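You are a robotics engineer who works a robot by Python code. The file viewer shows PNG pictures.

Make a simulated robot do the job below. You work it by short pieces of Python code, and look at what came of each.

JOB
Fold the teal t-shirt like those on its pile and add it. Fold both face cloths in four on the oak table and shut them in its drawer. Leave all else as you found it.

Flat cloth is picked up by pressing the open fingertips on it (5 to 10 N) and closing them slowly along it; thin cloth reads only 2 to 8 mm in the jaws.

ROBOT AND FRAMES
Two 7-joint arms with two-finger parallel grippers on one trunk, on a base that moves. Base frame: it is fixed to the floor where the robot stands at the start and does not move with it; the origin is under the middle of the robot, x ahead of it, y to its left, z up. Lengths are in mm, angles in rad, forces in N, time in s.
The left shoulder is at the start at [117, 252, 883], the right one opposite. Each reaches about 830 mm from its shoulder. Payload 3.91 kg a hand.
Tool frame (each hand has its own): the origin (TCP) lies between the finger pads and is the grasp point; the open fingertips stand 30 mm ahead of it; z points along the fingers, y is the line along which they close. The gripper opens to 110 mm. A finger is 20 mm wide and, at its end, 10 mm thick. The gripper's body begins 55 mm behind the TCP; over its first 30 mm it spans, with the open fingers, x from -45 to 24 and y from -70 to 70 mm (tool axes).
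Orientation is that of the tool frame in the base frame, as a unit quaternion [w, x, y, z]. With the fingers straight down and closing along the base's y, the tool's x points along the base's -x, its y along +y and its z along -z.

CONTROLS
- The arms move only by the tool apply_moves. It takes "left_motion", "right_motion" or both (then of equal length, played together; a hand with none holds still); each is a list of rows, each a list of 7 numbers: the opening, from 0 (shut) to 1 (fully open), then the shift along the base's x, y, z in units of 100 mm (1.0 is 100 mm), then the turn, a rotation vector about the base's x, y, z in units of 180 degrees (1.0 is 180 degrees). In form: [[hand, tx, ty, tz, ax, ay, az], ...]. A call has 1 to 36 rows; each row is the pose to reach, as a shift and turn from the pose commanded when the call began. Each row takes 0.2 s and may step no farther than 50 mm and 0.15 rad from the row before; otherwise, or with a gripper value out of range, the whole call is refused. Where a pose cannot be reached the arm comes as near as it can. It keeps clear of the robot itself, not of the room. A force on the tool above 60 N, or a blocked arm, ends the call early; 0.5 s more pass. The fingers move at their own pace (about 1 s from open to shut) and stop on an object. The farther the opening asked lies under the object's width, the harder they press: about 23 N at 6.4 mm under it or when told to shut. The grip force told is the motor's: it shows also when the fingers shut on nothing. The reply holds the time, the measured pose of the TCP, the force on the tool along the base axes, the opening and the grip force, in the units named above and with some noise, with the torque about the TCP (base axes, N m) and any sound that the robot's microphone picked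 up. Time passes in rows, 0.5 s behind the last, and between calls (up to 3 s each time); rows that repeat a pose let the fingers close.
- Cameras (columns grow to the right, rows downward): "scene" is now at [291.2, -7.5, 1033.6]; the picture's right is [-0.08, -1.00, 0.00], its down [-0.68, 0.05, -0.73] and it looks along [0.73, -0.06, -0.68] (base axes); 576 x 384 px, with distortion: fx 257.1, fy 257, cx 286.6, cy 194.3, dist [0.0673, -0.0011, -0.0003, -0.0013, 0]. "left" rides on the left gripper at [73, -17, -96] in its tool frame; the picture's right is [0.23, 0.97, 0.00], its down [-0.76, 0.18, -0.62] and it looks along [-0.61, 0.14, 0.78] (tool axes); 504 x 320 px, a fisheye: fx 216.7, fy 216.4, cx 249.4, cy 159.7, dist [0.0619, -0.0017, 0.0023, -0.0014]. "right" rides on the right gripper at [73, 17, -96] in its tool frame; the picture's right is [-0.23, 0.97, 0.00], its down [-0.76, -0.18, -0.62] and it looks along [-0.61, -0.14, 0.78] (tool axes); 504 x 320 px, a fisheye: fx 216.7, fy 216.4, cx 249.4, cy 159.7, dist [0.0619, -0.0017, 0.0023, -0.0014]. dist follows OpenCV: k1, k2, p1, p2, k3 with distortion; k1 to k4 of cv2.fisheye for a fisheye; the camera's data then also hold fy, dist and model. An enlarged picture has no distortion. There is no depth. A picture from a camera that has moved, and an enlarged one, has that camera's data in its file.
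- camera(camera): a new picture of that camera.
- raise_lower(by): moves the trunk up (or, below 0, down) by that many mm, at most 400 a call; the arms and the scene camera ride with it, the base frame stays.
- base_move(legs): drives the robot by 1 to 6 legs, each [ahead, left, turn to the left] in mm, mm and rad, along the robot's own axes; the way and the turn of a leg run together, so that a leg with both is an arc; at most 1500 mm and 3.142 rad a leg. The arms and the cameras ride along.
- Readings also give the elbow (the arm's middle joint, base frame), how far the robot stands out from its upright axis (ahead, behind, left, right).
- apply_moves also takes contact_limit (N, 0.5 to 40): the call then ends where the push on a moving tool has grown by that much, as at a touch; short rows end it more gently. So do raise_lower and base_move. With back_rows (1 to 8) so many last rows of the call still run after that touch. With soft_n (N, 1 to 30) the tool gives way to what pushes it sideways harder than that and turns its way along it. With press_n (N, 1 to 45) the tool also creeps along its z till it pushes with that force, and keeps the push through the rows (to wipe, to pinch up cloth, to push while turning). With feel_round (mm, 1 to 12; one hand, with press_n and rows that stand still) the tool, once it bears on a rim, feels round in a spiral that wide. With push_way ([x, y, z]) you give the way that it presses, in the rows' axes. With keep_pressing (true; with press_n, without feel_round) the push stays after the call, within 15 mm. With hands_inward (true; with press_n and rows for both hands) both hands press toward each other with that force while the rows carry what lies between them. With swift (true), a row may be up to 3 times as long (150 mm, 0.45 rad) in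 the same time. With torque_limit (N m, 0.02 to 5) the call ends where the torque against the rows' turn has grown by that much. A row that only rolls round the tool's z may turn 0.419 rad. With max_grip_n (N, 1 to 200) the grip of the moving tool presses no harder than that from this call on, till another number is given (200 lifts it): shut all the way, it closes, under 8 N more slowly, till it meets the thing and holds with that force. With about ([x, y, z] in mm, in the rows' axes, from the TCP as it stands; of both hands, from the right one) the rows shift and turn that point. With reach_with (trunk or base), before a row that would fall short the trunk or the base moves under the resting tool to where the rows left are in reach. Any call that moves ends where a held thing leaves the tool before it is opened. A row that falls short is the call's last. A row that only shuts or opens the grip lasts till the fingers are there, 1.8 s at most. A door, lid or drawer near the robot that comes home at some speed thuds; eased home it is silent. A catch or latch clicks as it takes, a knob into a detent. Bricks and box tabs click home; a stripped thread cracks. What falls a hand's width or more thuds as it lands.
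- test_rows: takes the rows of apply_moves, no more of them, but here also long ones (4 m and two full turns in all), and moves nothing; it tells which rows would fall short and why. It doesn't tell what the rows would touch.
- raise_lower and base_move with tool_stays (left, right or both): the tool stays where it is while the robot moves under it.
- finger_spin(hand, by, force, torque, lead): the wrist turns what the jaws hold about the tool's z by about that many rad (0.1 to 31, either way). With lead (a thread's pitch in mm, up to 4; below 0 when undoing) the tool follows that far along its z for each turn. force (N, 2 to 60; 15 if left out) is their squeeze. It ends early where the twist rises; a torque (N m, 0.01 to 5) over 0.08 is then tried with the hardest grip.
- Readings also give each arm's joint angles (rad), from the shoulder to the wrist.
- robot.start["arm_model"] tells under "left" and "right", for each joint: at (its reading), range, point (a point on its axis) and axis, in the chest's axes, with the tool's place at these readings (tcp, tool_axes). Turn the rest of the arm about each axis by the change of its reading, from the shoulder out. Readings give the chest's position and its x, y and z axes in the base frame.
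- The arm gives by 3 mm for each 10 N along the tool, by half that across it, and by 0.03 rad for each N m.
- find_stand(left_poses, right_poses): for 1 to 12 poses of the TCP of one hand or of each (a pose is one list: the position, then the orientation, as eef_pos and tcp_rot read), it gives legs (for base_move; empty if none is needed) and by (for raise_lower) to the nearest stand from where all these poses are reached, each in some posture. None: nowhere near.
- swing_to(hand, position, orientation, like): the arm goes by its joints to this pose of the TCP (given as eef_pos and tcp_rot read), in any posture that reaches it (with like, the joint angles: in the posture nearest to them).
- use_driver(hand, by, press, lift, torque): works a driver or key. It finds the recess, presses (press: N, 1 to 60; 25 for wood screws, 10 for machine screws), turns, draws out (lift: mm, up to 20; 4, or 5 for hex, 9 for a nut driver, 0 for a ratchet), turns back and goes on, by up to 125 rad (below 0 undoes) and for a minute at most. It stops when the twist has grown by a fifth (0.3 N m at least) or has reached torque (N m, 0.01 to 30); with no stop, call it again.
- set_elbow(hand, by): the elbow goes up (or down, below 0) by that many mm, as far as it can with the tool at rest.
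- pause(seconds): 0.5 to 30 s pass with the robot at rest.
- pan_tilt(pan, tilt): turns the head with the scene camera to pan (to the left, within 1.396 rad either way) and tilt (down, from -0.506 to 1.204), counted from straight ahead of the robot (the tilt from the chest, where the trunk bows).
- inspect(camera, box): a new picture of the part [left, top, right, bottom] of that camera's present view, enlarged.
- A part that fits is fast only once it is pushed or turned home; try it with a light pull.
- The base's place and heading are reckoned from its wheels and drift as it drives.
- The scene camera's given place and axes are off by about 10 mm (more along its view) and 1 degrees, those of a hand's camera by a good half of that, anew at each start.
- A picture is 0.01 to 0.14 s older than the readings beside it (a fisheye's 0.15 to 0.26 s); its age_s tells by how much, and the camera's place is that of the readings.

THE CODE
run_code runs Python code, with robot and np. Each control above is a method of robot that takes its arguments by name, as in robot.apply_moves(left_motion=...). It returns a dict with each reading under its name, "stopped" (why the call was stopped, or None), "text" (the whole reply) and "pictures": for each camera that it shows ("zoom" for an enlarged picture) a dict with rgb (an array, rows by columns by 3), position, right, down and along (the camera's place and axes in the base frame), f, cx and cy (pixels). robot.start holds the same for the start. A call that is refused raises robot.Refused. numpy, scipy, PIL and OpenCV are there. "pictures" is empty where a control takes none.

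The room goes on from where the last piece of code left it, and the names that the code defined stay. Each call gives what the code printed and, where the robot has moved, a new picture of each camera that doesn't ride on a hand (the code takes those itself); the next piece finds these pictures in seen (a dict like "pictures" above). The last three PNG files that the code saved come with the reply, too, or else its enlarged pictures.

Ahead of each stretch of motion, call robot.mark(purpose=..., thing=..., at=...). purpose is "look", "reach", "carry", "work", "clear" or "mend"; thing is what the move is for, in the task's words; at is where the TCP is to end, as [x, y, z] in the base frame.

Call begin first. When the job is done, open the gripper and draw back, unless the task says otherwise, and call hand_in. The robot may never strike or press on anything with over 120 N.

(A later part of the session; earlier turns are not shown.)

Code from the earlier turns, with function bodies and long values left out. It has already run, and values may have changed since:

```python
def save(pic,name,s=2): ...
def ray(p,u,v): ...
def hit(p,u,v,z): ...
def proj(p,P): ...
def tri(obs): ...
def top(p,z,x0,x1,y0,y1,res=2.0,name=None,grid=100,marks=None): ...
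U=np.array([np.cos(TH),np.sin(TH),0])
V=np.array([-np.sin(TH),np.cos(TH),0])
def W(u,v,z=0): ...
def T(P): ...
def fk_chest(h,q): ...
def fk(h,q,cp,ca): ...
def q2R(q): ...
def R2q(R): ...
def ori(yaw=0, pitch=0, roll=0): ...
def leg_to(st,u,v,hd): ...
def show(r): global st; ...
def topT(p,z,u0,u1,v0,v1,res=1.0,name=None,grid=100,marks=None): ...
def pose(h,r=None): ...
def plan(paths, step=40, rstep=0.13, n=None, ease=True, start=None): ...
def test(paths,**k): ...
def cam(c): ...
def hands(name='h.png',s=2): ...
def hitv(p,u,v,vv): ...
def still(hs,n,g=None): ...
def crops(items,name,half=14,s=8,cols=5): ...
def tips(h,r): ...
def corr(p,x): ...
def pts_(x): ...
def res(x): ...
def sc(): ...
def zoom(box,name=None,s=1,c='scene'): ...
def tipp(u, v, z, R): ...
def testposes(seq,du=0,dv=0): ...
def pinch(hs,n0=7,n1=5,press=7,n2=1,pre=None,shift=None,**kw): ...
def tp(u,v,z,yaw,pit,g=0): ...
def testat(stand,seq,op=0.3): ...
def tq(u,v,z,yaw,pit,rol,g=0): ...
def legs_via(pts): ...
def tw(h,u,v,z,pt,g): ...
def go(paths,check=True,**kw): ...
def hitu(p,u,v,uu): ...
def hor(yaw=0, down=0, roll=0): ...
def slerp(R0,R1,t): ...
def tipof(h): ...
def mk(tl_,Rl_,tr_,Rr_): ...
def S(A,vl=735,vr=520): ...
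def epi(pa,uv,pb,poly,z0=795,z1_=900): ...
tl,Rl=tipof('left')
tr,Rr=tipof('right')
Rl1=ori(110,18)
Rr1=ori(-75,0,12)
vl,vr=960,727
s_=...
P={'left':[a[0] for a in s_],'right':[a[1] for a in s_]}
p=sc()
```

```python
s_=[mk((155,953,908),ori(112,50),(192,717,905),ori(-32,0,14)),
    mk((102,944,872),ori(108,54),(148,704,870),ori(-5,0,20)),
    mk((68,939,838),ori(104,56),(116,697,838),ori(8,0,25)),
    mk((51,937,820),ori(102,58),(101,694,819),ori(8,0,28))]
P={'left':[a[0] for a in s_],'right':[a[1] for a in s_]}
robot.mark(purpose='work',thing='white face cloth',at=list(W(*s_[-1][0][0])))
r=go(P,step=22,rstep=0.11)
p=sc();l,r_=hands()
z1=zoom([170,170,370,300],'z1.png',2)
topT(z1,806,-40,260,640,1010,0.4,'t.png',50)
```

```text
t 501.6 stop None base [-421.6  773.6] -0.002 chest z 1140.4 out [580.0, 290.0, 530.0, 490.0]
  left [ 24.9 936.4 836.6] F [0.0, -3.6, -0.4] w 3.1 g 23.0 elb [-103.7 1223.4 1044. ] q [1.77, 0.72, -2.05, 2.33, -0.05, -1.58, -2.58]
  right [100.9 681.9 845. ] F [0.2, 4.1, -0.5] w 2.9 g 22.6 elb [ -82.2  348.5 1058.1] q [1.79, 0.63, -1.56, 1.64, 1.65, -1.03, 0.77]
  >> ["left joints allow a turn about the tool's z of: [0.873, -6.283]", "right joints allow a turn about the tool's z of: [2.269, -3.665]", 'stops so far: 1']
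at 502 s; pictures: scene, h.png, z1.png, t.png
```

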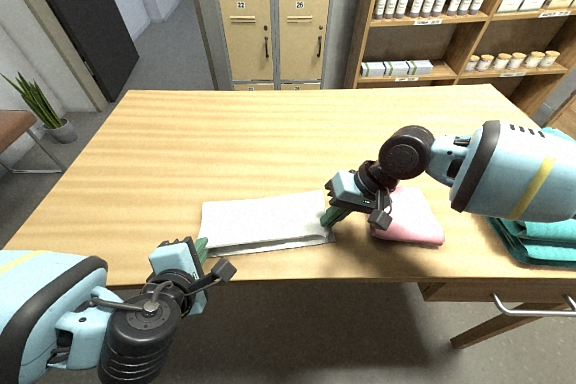

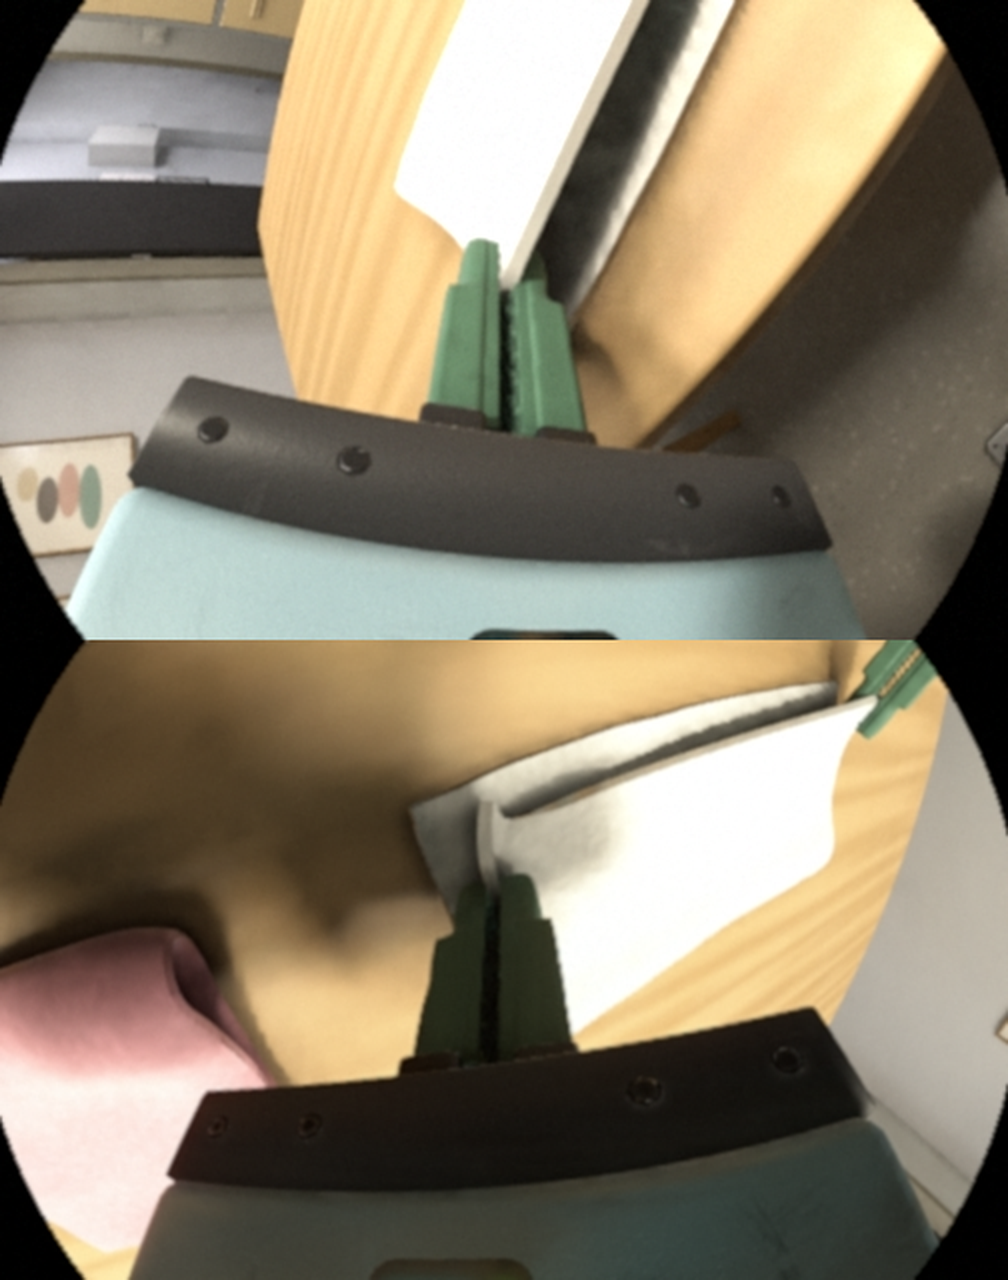

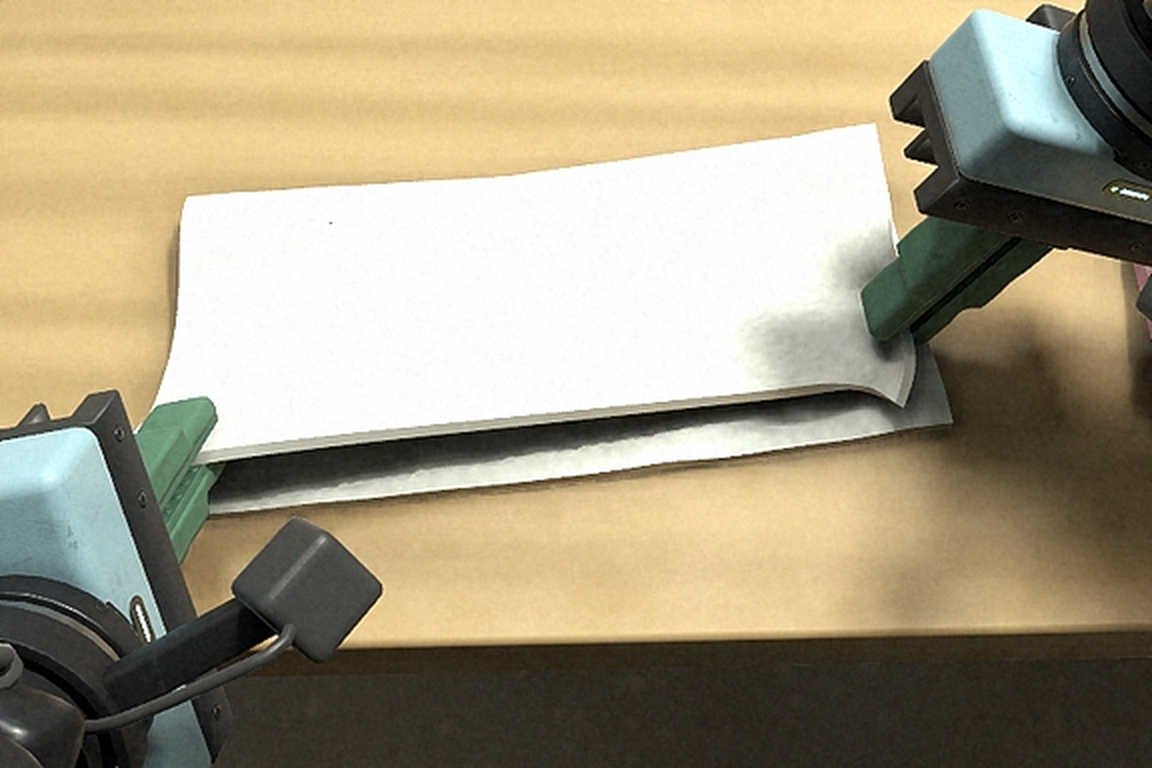

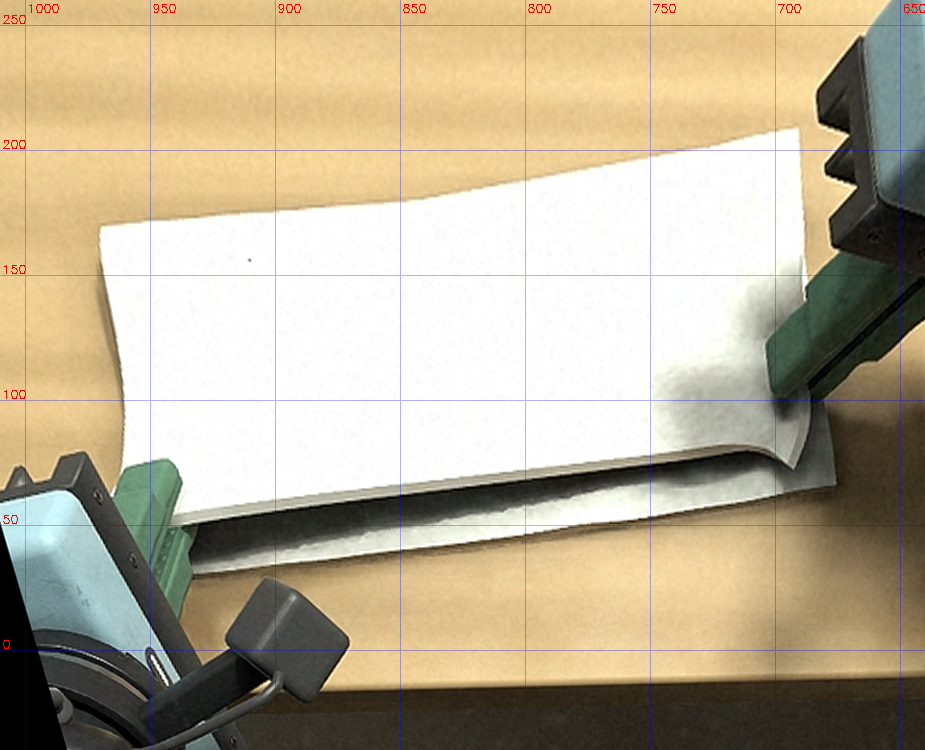

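```python
Rl_,Rr_=ori(102,58),ori(8,0,28)
s_=[mk((45,934,819),Rl_,(96,693,819),Rr_)]
r=go({'left':[a[0] for a in s_],'right':[a[1] for a in s_]},n=1,quiet=True)
robot.mark(purpose='clear',thing='white face cloth',at=list(W(70,940,930)))
r=go({'left':[(tipp(45,934,822,Rl_),Rl_,18)],'right':[(tipp(96,692,822,Rr_),Rr_,30)]},n=2,hold=1,quiet=True)
P={'left':[(tipp(26,962,828,ori(106,52)),ori(106,52),22),(tipp(30,985,875,ori(125,35)),ori(125,35),50),((75,940,930),ori(170,8),100)],
   'right':[(tipp(96,670,838,Rr_),Rr_,34),(tipp(80,640,890,ori(30,8,15)),ori(30,8,15),44),((20,590,980),ori(80,25),60)]}
r=go(P,step=30)
p=sc()
z1=zoom([170,170,370,300],'z1.png',2)
topT(z1,806,-40,260,640,1010,0.4,'t.png',50)
```

```text
t 507.0 stop None base [-421.6  773.6] -0.002 chest z 1140.0 out [580.0, 290.0, 510.0, 550.0]
  left [ 74.6 939.3 930.3] F [-0.2, 0.2, -0.4] w 99.9 g 0.0 elb [ -84.6 1218.2 1117. ] q [2.0, 0.7, -1.54, 1.92, 1.4, -1.53, -2.09]
  right [ 19.4 589.7 980.4] F [0.0, 0.2, -1.0] w 60.7 g 0.1 elb [-123.1  288.4 1173.8] q [2.25, 0.86, -1.71, 2.34, 1.23, -1.45, 0.11]
  >> ["left joints allow a turn about the tool's z of: [0.873, -5.236]", "right joints allow a turn about the tool's z of: [2.967, -3.142]", 'stops so far: 1']
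at 507 s; pictures: scene, z1.png, t.png
```

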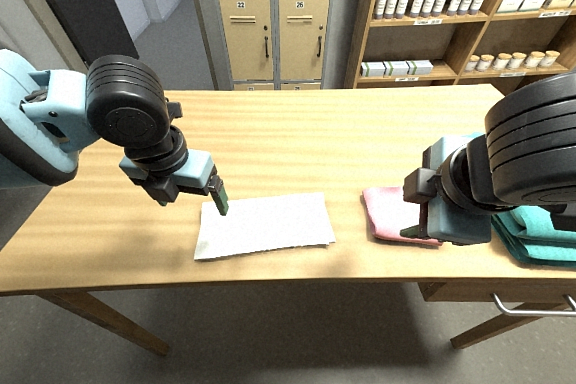

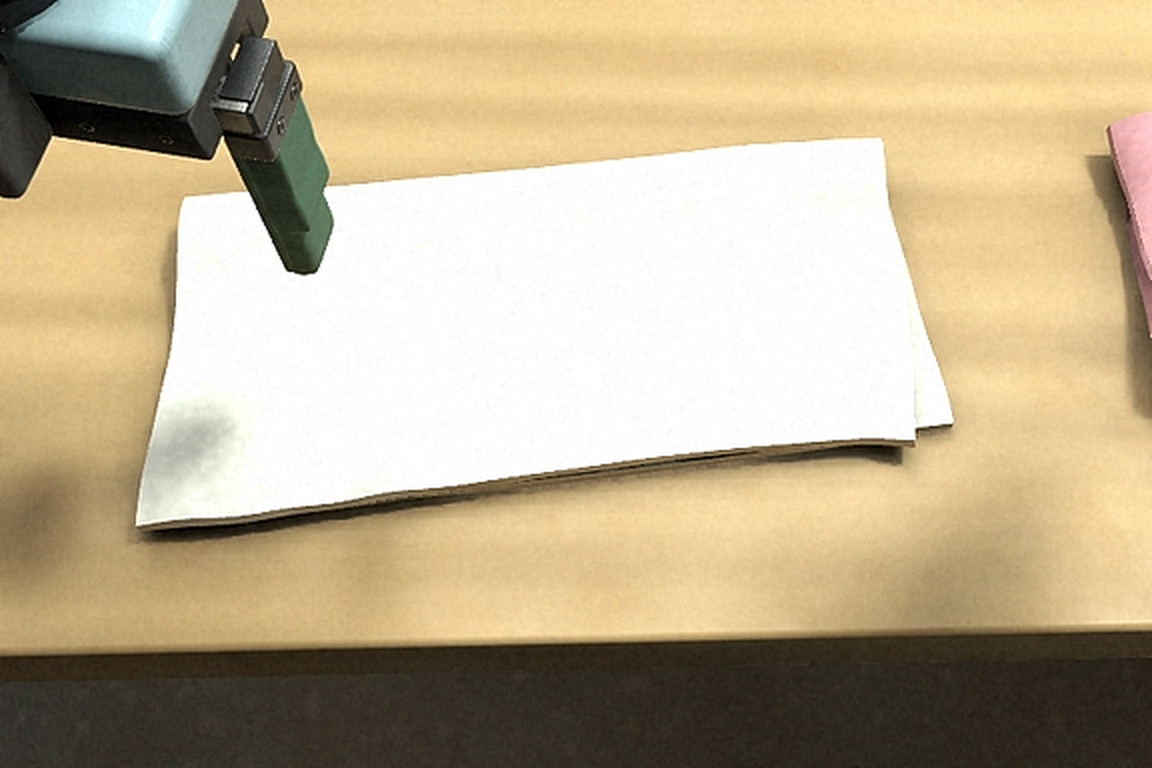

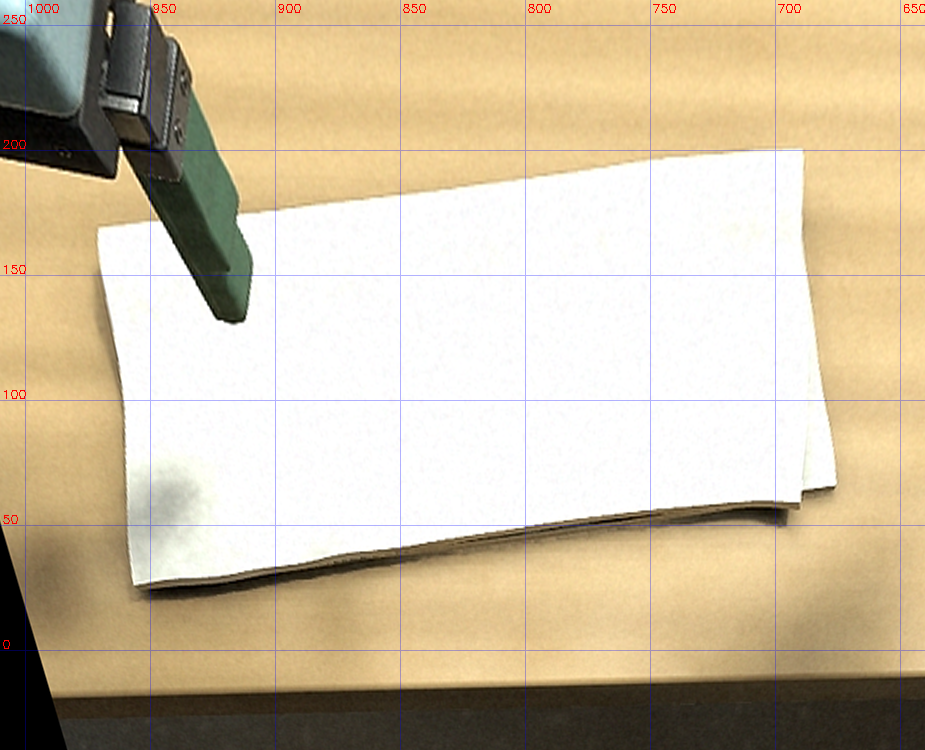

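```python
robot.mark(purpose='reach',thing='white face cloth',at=list(W(114,824,834)))
r=go({'left':[((108,845,875),ori(184,2),110),((114,824,836),ori(187,0,0.3),110)]},step=35)
t0=np.array(r['left_ft_torque']);f0=np.array(r['left_contact_force'])
r=robot.apply_moves(**still(['left'],5),press_n=5,keep_pressing=True);st=r;show(r)
dt=np.array(r['left_ft_torque'])-t0;df=np.array(r['left_contact_force'])-f0;print('torque u,v',dt@U,dt@V,df)
if df[2]>3 and abs(dt@U/df[2])<0.045:
    robot.mark(purpose='work',thing='white face cloth',at=list(W(85,790,833)))
    z=T(pose('left')[0])[2]
    r=go({'left':[((85,790,z),ori(270,0,0),110)]},n=16,ease=False,press_n=4.5)
    robot.mark(purpose='clear',thing='white face cloth',at=list(W(60,1060,980)))
    r=go({'left':[((85,792,870),ori(270),110),((75,900,940),ori(255,5),90),((60,1060,980),ori(240,10),60)]})
p=sc()
z1=zoom([200,150,360,320],'z1.png',2)
topT(z1,806,-80,260,670,910,0.4,'t.png',50)
```

```text
t 508.7 stop None base [-421.6  773.6] -0.002 chest z 1139.7 out [640.0, 290.0, 380.0, 550.0]
  left [114.1 824.8 835.9] F [-0.1, -0.1, -0.4] w 110.0 g 0.0 elb [ -36.6 1088.8 1065. ] q [1.85, 0.28, -1.6, 1.42, 1.39, -1.47, -1.86]
  right [ 19.6 589.8 980.4] F [-0.2, 0.1, -0.9] w 60.7 g 0.1 elb [-123.1  288.4 1173.8] q [2.25, 0.86, -1.71, 2.34, 1.23, -1.46, 0.11]
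  >> ["left joints allow a turn about the tool's z of: [1.047, -5.236]", 'stops so far: 1']
t 509.8 stop None base [-421.6  773.6] -0.002 chest z 1139.7 out [640.0, 290.0, 380.0, 550.0]
  left [114.2 824.9 832.8] F [-0.2, 1.9, 4.9] w 109.8 g 0.0 elb [ -36.6 1088.7 1063. ] q [1.84, 0.28, -1.6, 1.42, 1.38, -1.46, -1.87]
  right [ 19.3 589.8 980.3] F [0.0, -0.1, -1.1] w 60.7 g 0.1 elb [-123.1  288.4 1173.8] q [2.25, 0.86, -1.71, 2.34, 1.23, -1.46, 0.11]
  >> ["left joints allow a turn about the tool's z of: [1.047, -5.236]", 'stops so far: 1']
torque u,v -0.11438093907876526 0.042626292067922025 [-0.1  2.   5.3]
t 513.4 stop None base [-421.6  773.6] -0.002 chest z 1139.7 out [580.0, 290.0, 360.0, 550.0]
  left [ 84.7 789.7 833.1] F [0.7, 0.8, 4.3] w 110.0 g 0.1 elb [ -42.4 1070.8 1031. ] q [1.74, 0.23, -1.47, 1.48, 1.27, -1.57, -0.34]
  right [ 19.4 589.7 980.4] F [-0.2, 0.0, -1.0] w 60.7 g 0.1 elb [-123.1  288.4 1173.8] q [2.25, 0.86, -1.71, 2.34, 1.23, -1.46, 0.11]
  >> ["left joints allow a turn about the tool's z of: [2.618, -3.665]", 'stops so far: 1']
t 516.0 stop None base [-421.6  773.6] -0.002 chest z 1139.8 out [530.0, 290.0, 600.0, 550.0]
  left [  60.6 1061.   977.8] F [-0.1, 0.7, -0.4] w 59.8 g 0.1 elb [-164.2 1297.5 1111.9] q [1.91, 1.04, -1.3, 2.04, 1.43, -1.64, -1.12]
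  right [ 19.7 589.7 979.8] F [-0.1, 0.1, -0.8] w 60.7 g 0.1 elb [-123.1  288.4 1173.8] q [2.25, 0.86, -1.71, 2.34, 1.23, -1.45, 0.11]
  >> ["left joints allow a turn about the tool's z of: [1.745, -4.189]", 'stops so far: 1']
at 516 s; pictures: scene, z1.png, t.png
```

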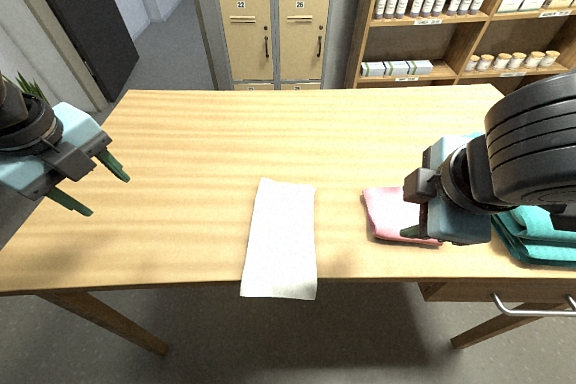

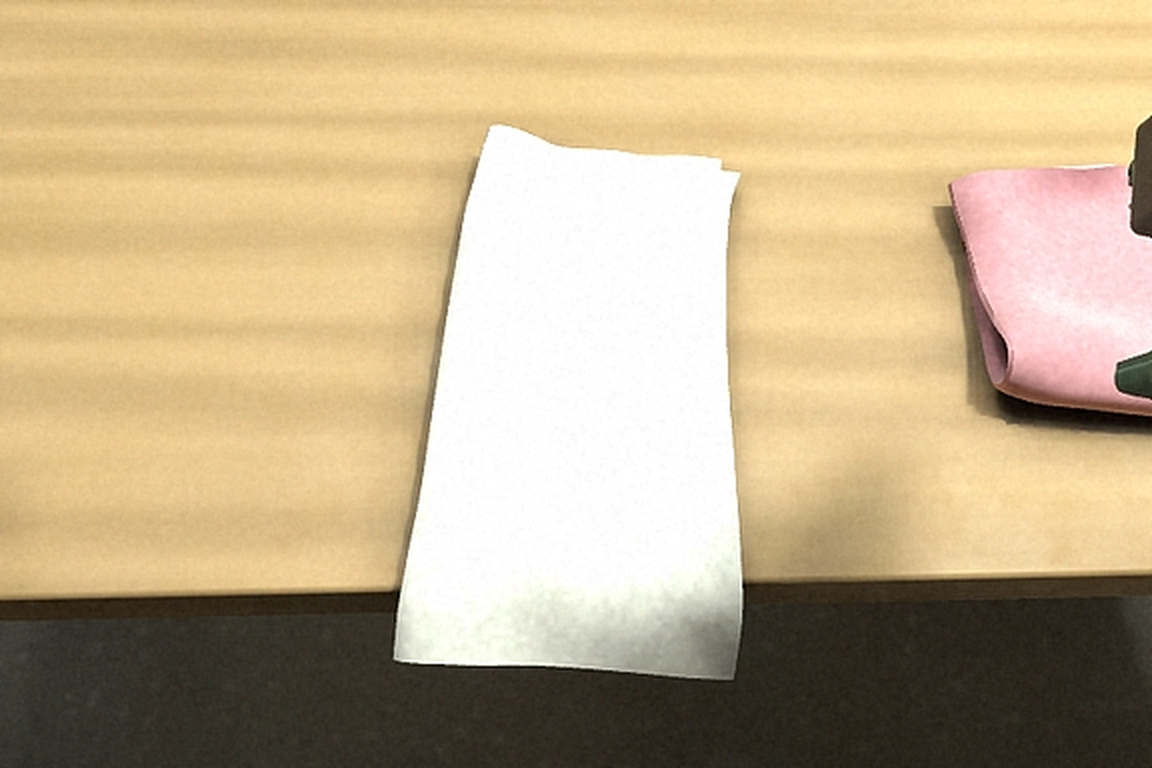

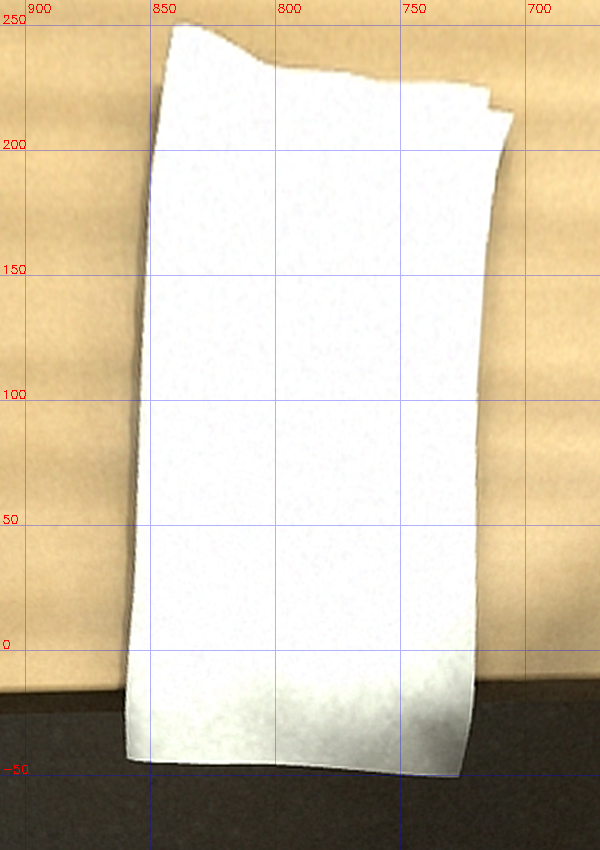

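```python
v0=790
robot.mark(purpose='reach',thing='white face cloth',at=list(W(-50,v0,800)))
r=robot.base_move(legs=[leg_to(st,-532,815,0)]);st=r;show(r)
if not r['stopped']:
    r=go({'right':[tq(-72,730,880,88,55,0,60),tq(-68,v0,797,90,80,0,56)]})
    p=sc();r_=cam('right');save(r_,'r.png')
    z1=zoom([220,130,380,290],'z1.png',2)
```

```text
t 517.5 stop None base [-530.   816.3] 0.002 chest z 1139.8 out [530.0, 290.0, 600.0, 550.0]
  left [ -49.4 1103.   977.9] F [-0.2, 0.3, -0.1] w 59.8 g 0.1 elb [-273.3 1339.3 1112.2] q [1.91, 1.04, -1.3, 2.04, 1.43, -1.64, -1.11]
  right [-88.1 632.4 980.4] F [-0.5, 0.4, -0.9] w 60.7 g 0.0 elb [-229.5  331.1 1173.9] q [2.25, 0.86, -1.71, 2.34, 1.23, -1.45, 0.11]
  >> ['stops so far: 1']
t 519.8 stop None base [-530.4  816.4] 0.002 chest z 1140.9 out [530.0, 290.0, 600.0, 330.0]
  left [ -49.1 1102.8  977.7] F [-0.1, 0.1, -0.9] w 59.8 g 0.1 elb [-274.3 1339.  1113. ] q [1.91, 1.04, -1.3, 2.04, 1.43, -1.64, -1.11]
  right [-97.  790.1 801.8] F [0.8, 2.2, -0.4] w 57.6 g 0.0 elb [-161.7  556.5  993.9] q [1.68, 0.09, -2.27, 1.92, -0.22, -1.98, 0.63]
  >> ["right joints allow a turn about the tool's z of: [3.491, -4.014]", 'stops so far: 1']
at 520 s; pictures: scene, r.png, z1.png
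```

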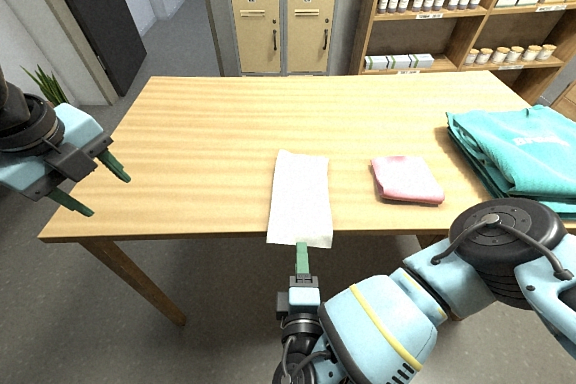

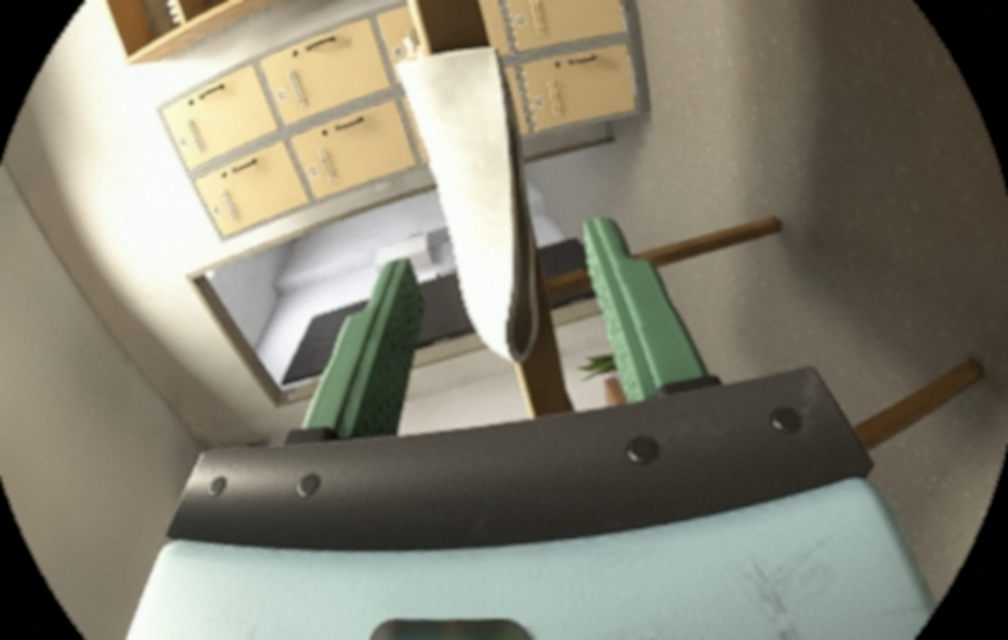

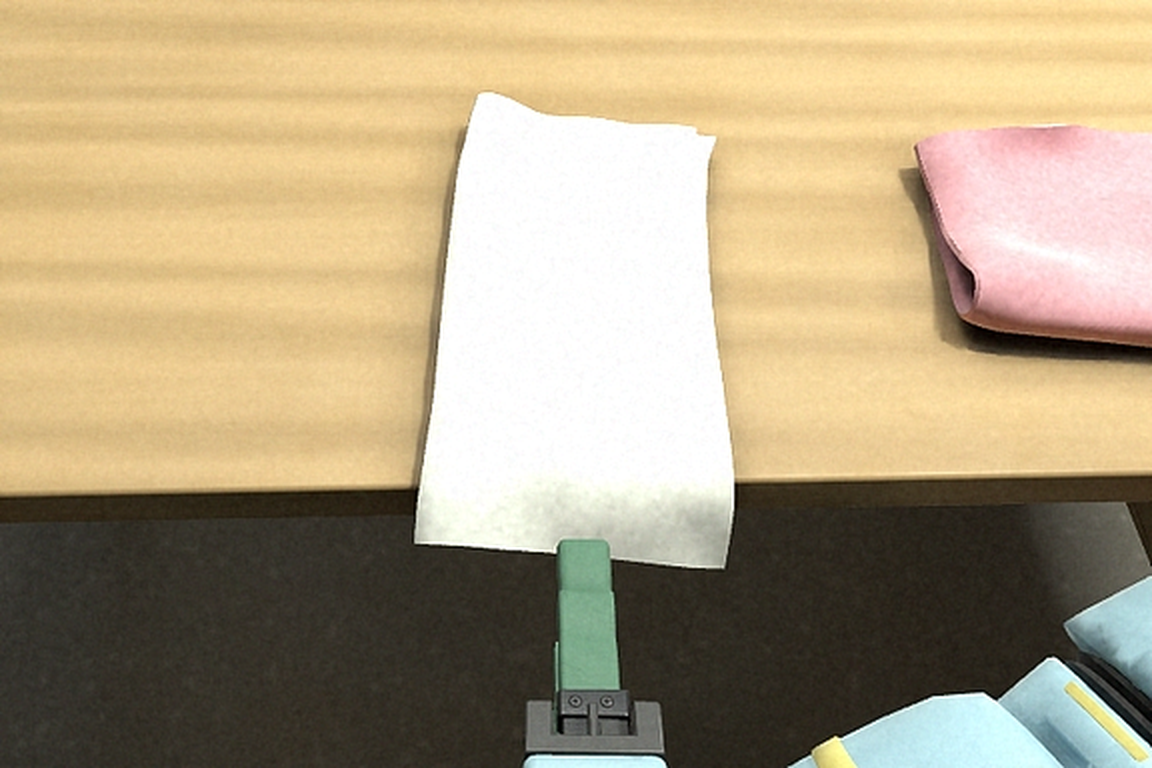

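```python
print('edge',T(hit(z1,380/2,487/2,800)),T(hit(z1,780/2,480/2,800)))
X,e=tri([(z1,415/2,543/2),(r_,518/2,362/2)]);print(T(X),e)
X,e=tri([(z1,725/2,568/2),(r_,495/2,48/2)]);print(T(X),e)
X,e=tri([(z1,584/2,541/2),(r_,400/2,260/2)]);print('tip',T(X),e, tipof('right')[0])
print('far',[T(hit(z1,a/2,b/2,z)) for a,b,z in [(480,93,820),(545,114,810),(695,126,805),(716,137,809)]])
z3=zoom([190,10,310,190],'z3.png',2,'right')
```

```text
edge [-14.2 878.1 800. ] [ -9.8 698.8 800. ]
[-42.4 860.7 800. ] [array([ 0.2, -0.3]), array([0.2, 0.2])]
[-42.8 725.1 779.3] [array([-0.9,  0.1]), array([-0.5, -1. ])]
tip [-57.1 787.  829.6] [array([ 3.1, -1.7]), array([2.2, 3.3])] [-67.5 790.  796.7]
far [array([235.5, 838.4, 820. ]), array([229.3, 801.5, 810. ]), array([225. , 716.1, 805. ]), array([211.1, 706. , 809. ])]
at 520 s; pictures: z3.png
```

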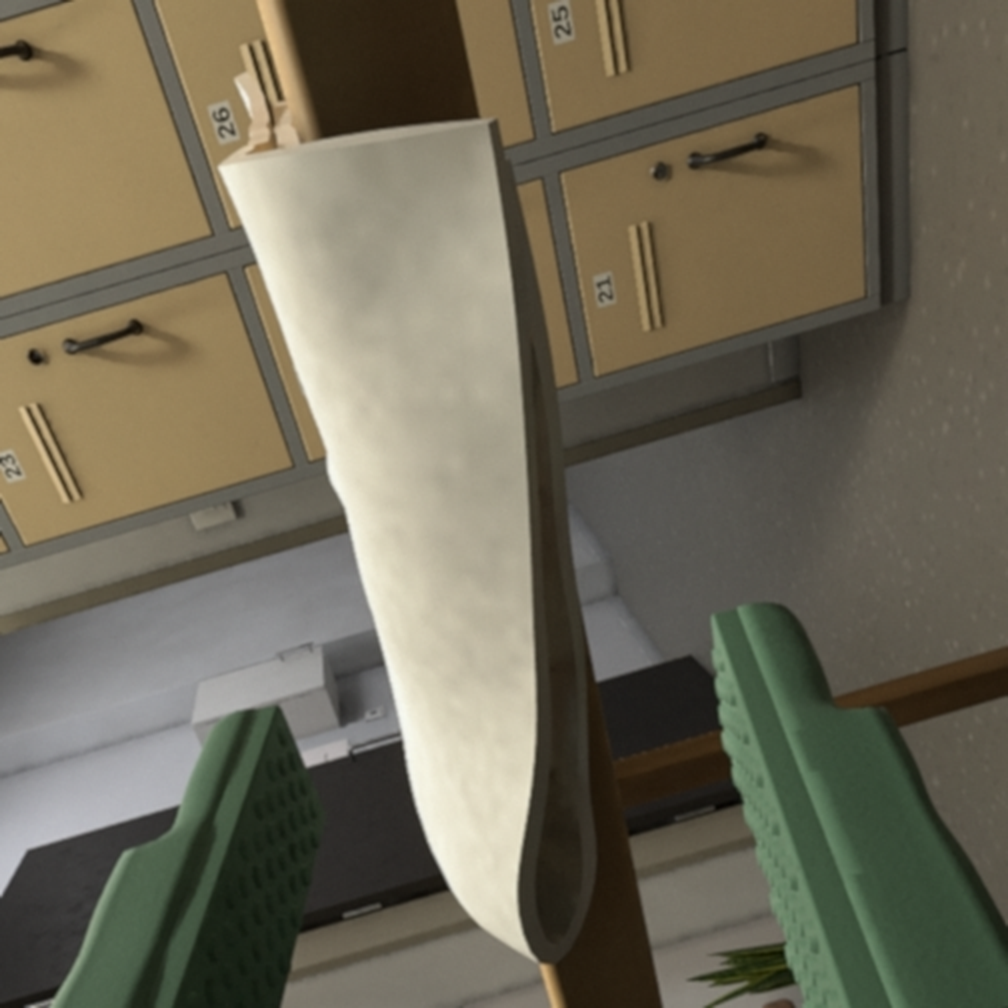

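```python
r=go({'right':[tq(-19,v0,797,90,80,0,54)]},step=25,quiet=True)
r=go({'right':[tq(-15,v0,805,90,80,0,0)]},n=4,ease=False,hold=1)
if r['right_width']>5:
    robot.mark(purpose='work',thing='white face cloth',at=list(W(220,776,853)))
    r=go({'right':[tq(-4,v0-1,848,90,62,0),tq(30,v0-3,890,89,38,0),tq(84,v0-6,912,88,12,0)]},step=20,rstep=0.12)
p=sc();r_=cam('right');save(r_,'r.png');save(p,'s.png')
```

```text
t 521.9 stop None base [-530.4  816.4] 0.002 chest z 1139.4 out [530.0, 290.0, 600.0, 360.0]
  left [ -49.  1103.   977.4] F [-0.3, 0.3, -0.6] w 59.8 g 0.1 elb [-274.3 1339.2 1112. ] q [1.91, 1.04, -1.3, 2.04, 1.43, -1.64, -1.11]
  right [-45.2 790.6 810.1] F [0.5, 1.8, -0.9] w 15.2 g 22.7 elb [-170.6  522.1  980. ] q [1.62, 0.2, -2.09, 1.84, -0.32, -1.79, 0.47]
  >> ["right joints allow a turn about the tool's z of: [3.491, -4.014]", 'stops so far: 1']
t 524.8 stop None base [-530.4  816.4] 0.002 chest z 1139.4 out [660.0, 290.0, 600.0, 360.0]
  left [ -49.  1102.9  977.4] F [-0.3, 0.2, -0.4] w 59.8 g 0.1 elb [-274.3 1339.2 1112. ] q [1.91, 1.04, -1.3, 2.04, 1.43, -1.64, -1.11]
  right [ 78.1 784.2 941.8] F [-0.6, -0.6, -0.8] w 5.7 g 23.6 elb [-135.1  528.1 1100.9] q [1.95, 0.19, -1.42, 1.28, 1.25, -1.56, -0.47]
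  >> ["right joints allow a turn about the tool's z of: [3.84, -2.443]", 'stops so far: 1']
at 525 s; pictures: scene, r.png, s.png
```

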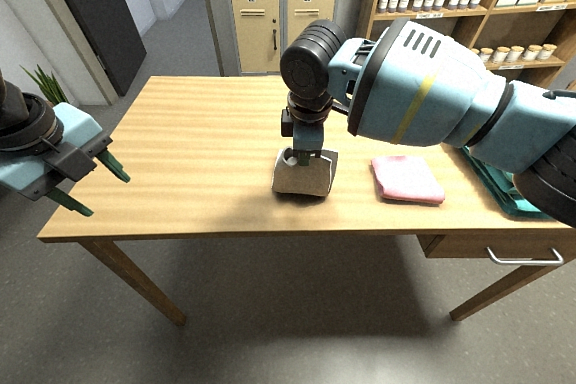

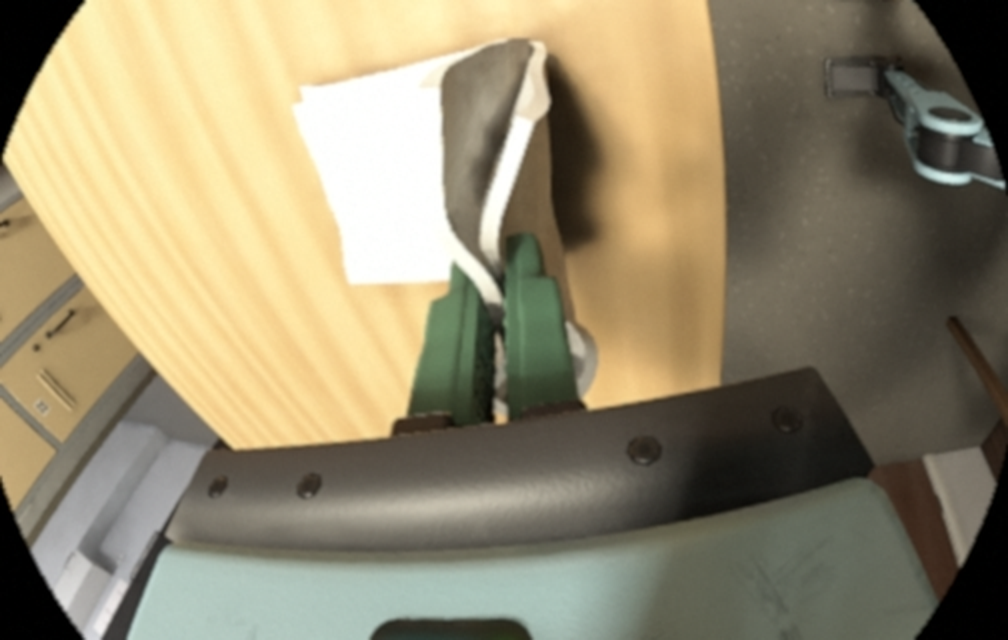

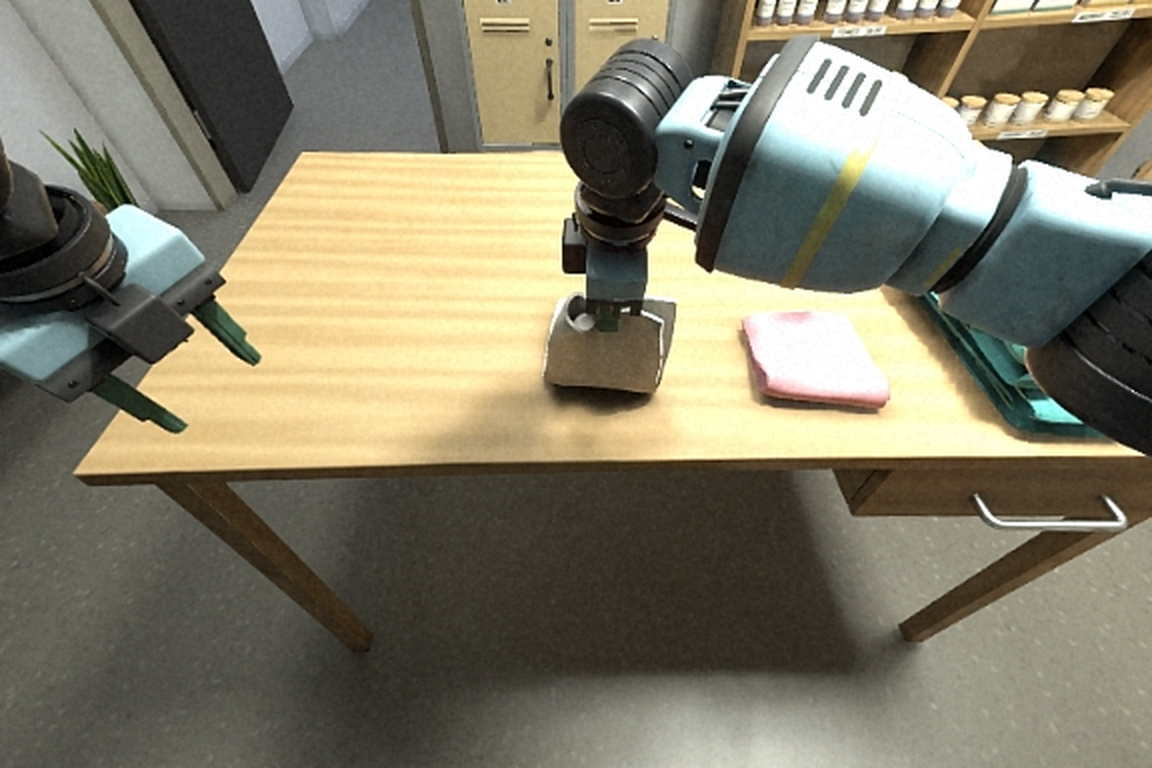

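```python
r=robot.base_move(legs=[leg_to(st,-300,805,0)],tool_stays='right');st=r;show(r)
p=sc();r_=cam('right');save(r_,'r.png')
```

```text
t 530.4 stop None base [-301.2  803. ] -0.002 chest z 1139.5 out [530.0, 290.0, 600.0, 390.0]
  left [ 186.2 1088.1  977.6] F [-0.2, 0.1, -0.5] w 59.8 g 0.1 elb [ -37.3 1325.6 1112. ] q [1.91, 1.04, -1.3, 2.04, 1.43, -1.64, -1.11]
  right [ 81.9 781.6 941.3] F [-0.4, -0.4, -0.8] w 5.7 g 23.1 elb [  89.5  480.  1079.1] q [1.88, 0.3, -1.43, 2.14, 1.27, -1.78, 0.25]
  >> ['stops so far: 1']
at 531 s; pictures: scene, r.png
```

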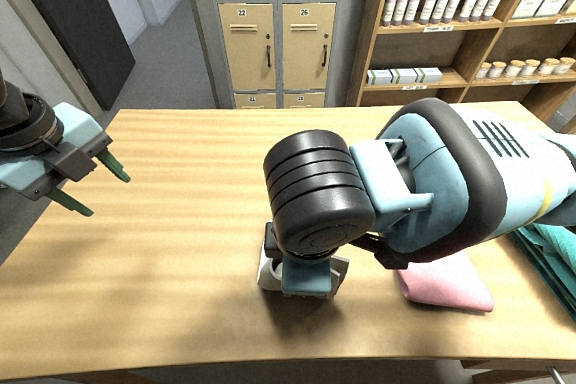

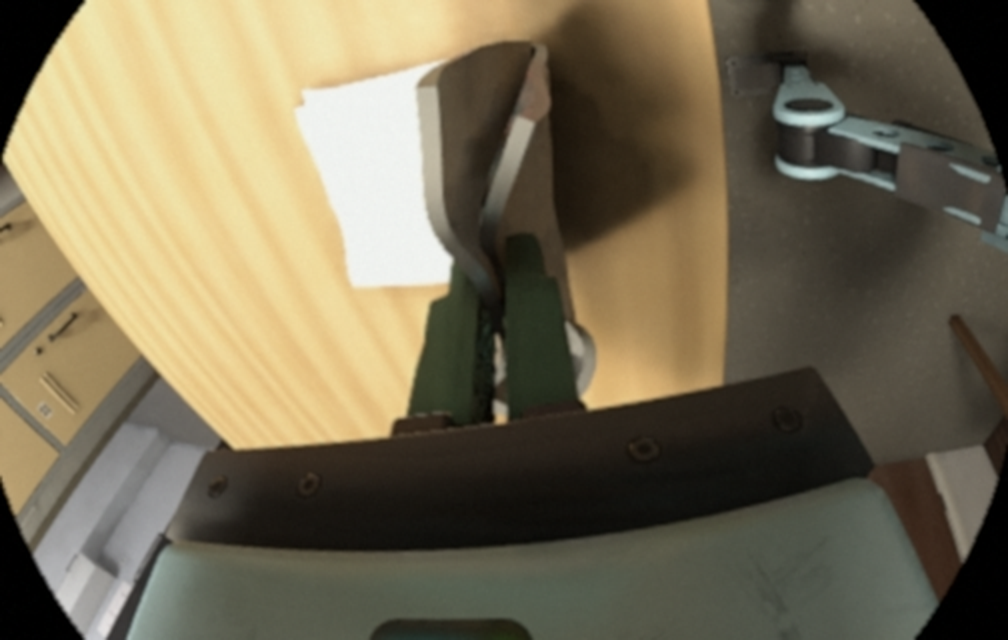

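```python
a=T(hit(r_,296/2,108/2,805));a2=T(hit(r_,303/2,90/2,809));b=T(hit(r_,353/2,287/2,818));print(a,a2,b)
ue=(a[0]+a2[0]+2*b[0])/4;vm=((a[1]+a2[1])/2+b[1])/2+1;print(ue,vm)
r=go({'right':[tq(ue-85,vm+3,896,88,-16,0),tq(ue-44,vm+1,856,87,-36,0),tq(ue-27,vm,831,87,-42,0)]},step=20)
p=sc();r_=cam('right');save(r_,'r.png')
z1=zoom([220,190,400,350],'z1.png',2)
```

```text
[225.4 718.5 805. ] [212.  710.1 809. ] [238.7 845.4 818. ]
228.71604040044983 780.8195005473834
t 533.3 stop None base [-301.3  803.1] -0.002 chest z 1139.6 out [710.0, 290.0, 600.0, 320.0]
  left [ 186.2 1088.2  977.5] F [-0.3, 0.5, -0.4] w 59.8 g 0.0 elb [ -37.3 1325.6 1112. ] q [1.91, 1.04, -1.3, 2.04, 1.43, -1.64, -1.11]
  right [221.5 781.  853.2] F [-0.9, -0.5, -0.3] w 5.9 g 22.4 elb [  79.8  640.6 1056.1] q [1.81, -0.19, -1.52, 0.38, 1.81, -2.0, -0.89]
  >> ["right joints allow a turn about the tool's z of: [3.84, -2.094]", 'stops so far: 1']
at 533 s; pictures: scene, r.png, z1.png
```

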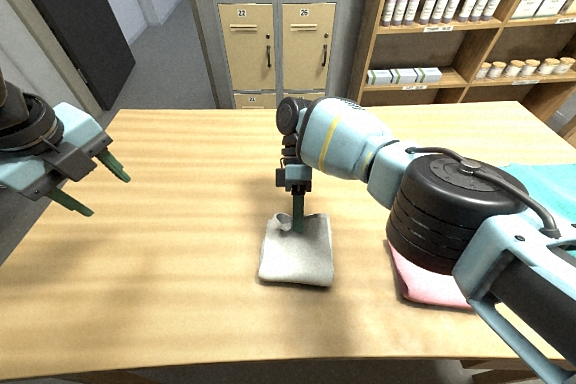

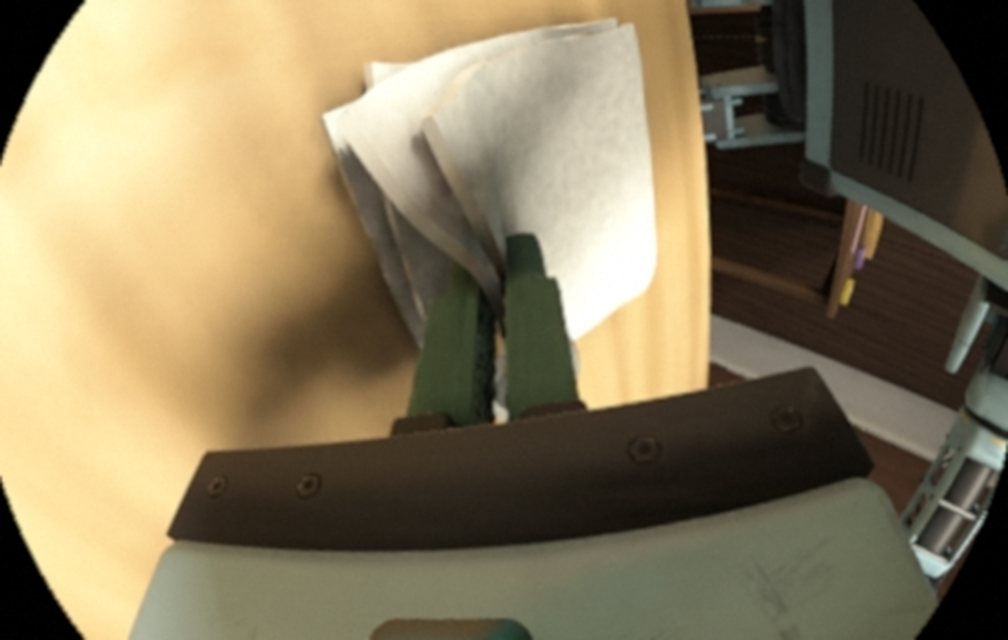

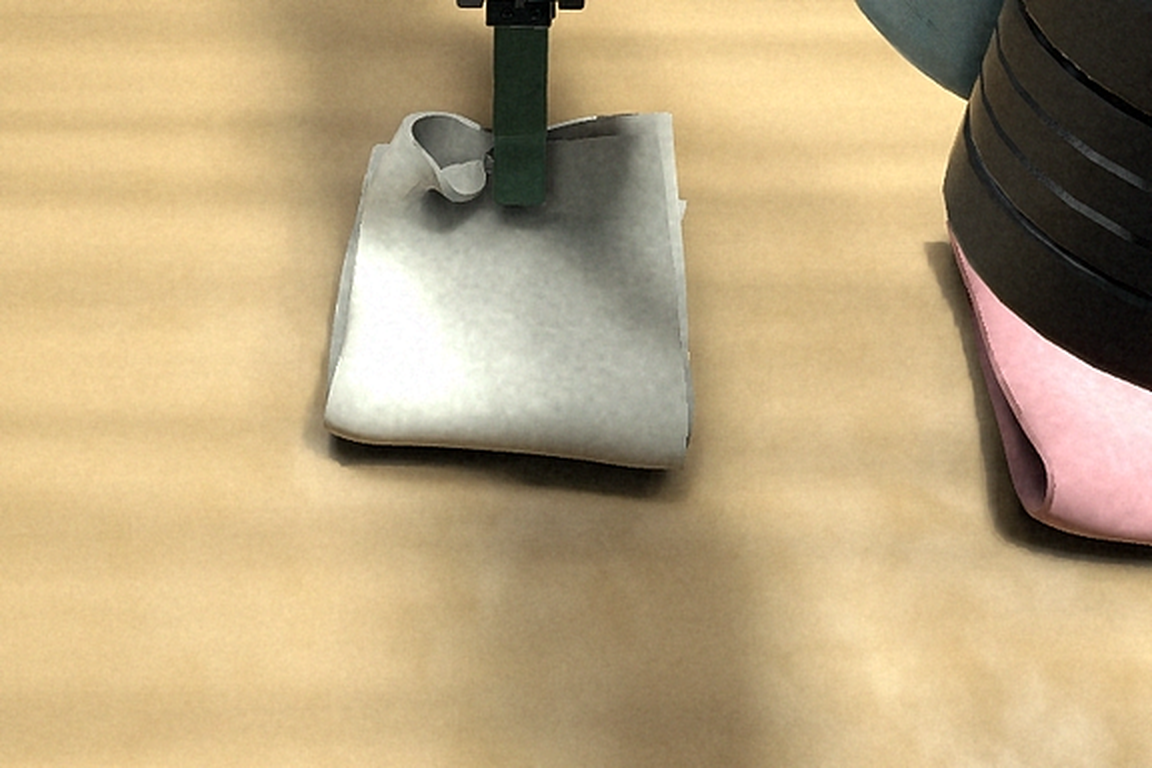

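```python
robot.mark(purpose='clear',thing='white face cloth',at=list(W(200,620,960)))
r=go({'right':[tq(ue-27,vm,839,87,-40,0,52)]},n=3,ease=False)
p=sc();r_=cam('right');save(r_,'r.png')
z1=zoom([220,190,400,350],'z1.png',2)
```

```text
t 534.7 stop None base [-301.3  803.1] -0.002 chest z 1139.6 out [710.0, 290.0, 600.0, 310.0]
  left [ 186.3 1088.2  977.4] F [-0.3, 0.8, -0.3] w 59.8 g 0.1 elb [ -37.3 1325.6 1112. ] q [1.91, 1.04, -1.3, 2.04, 1.43, -1.64, -1.11]
  right [221.5 780.7 861.6] F [-0.5, -0.5, -0.3] w 51.9 g 0.0 elb [  85.5  621.5 1057.9] q [1.82, -0.13, -1.5, 0.52, 1.81, -1.98, -0.81]
  >> ["right joints allow a turn about the tool's z of: [3.84, -2.094]", 'stops so far: 1']
at 535 s; pictures: scene, r.png, z1.png
```

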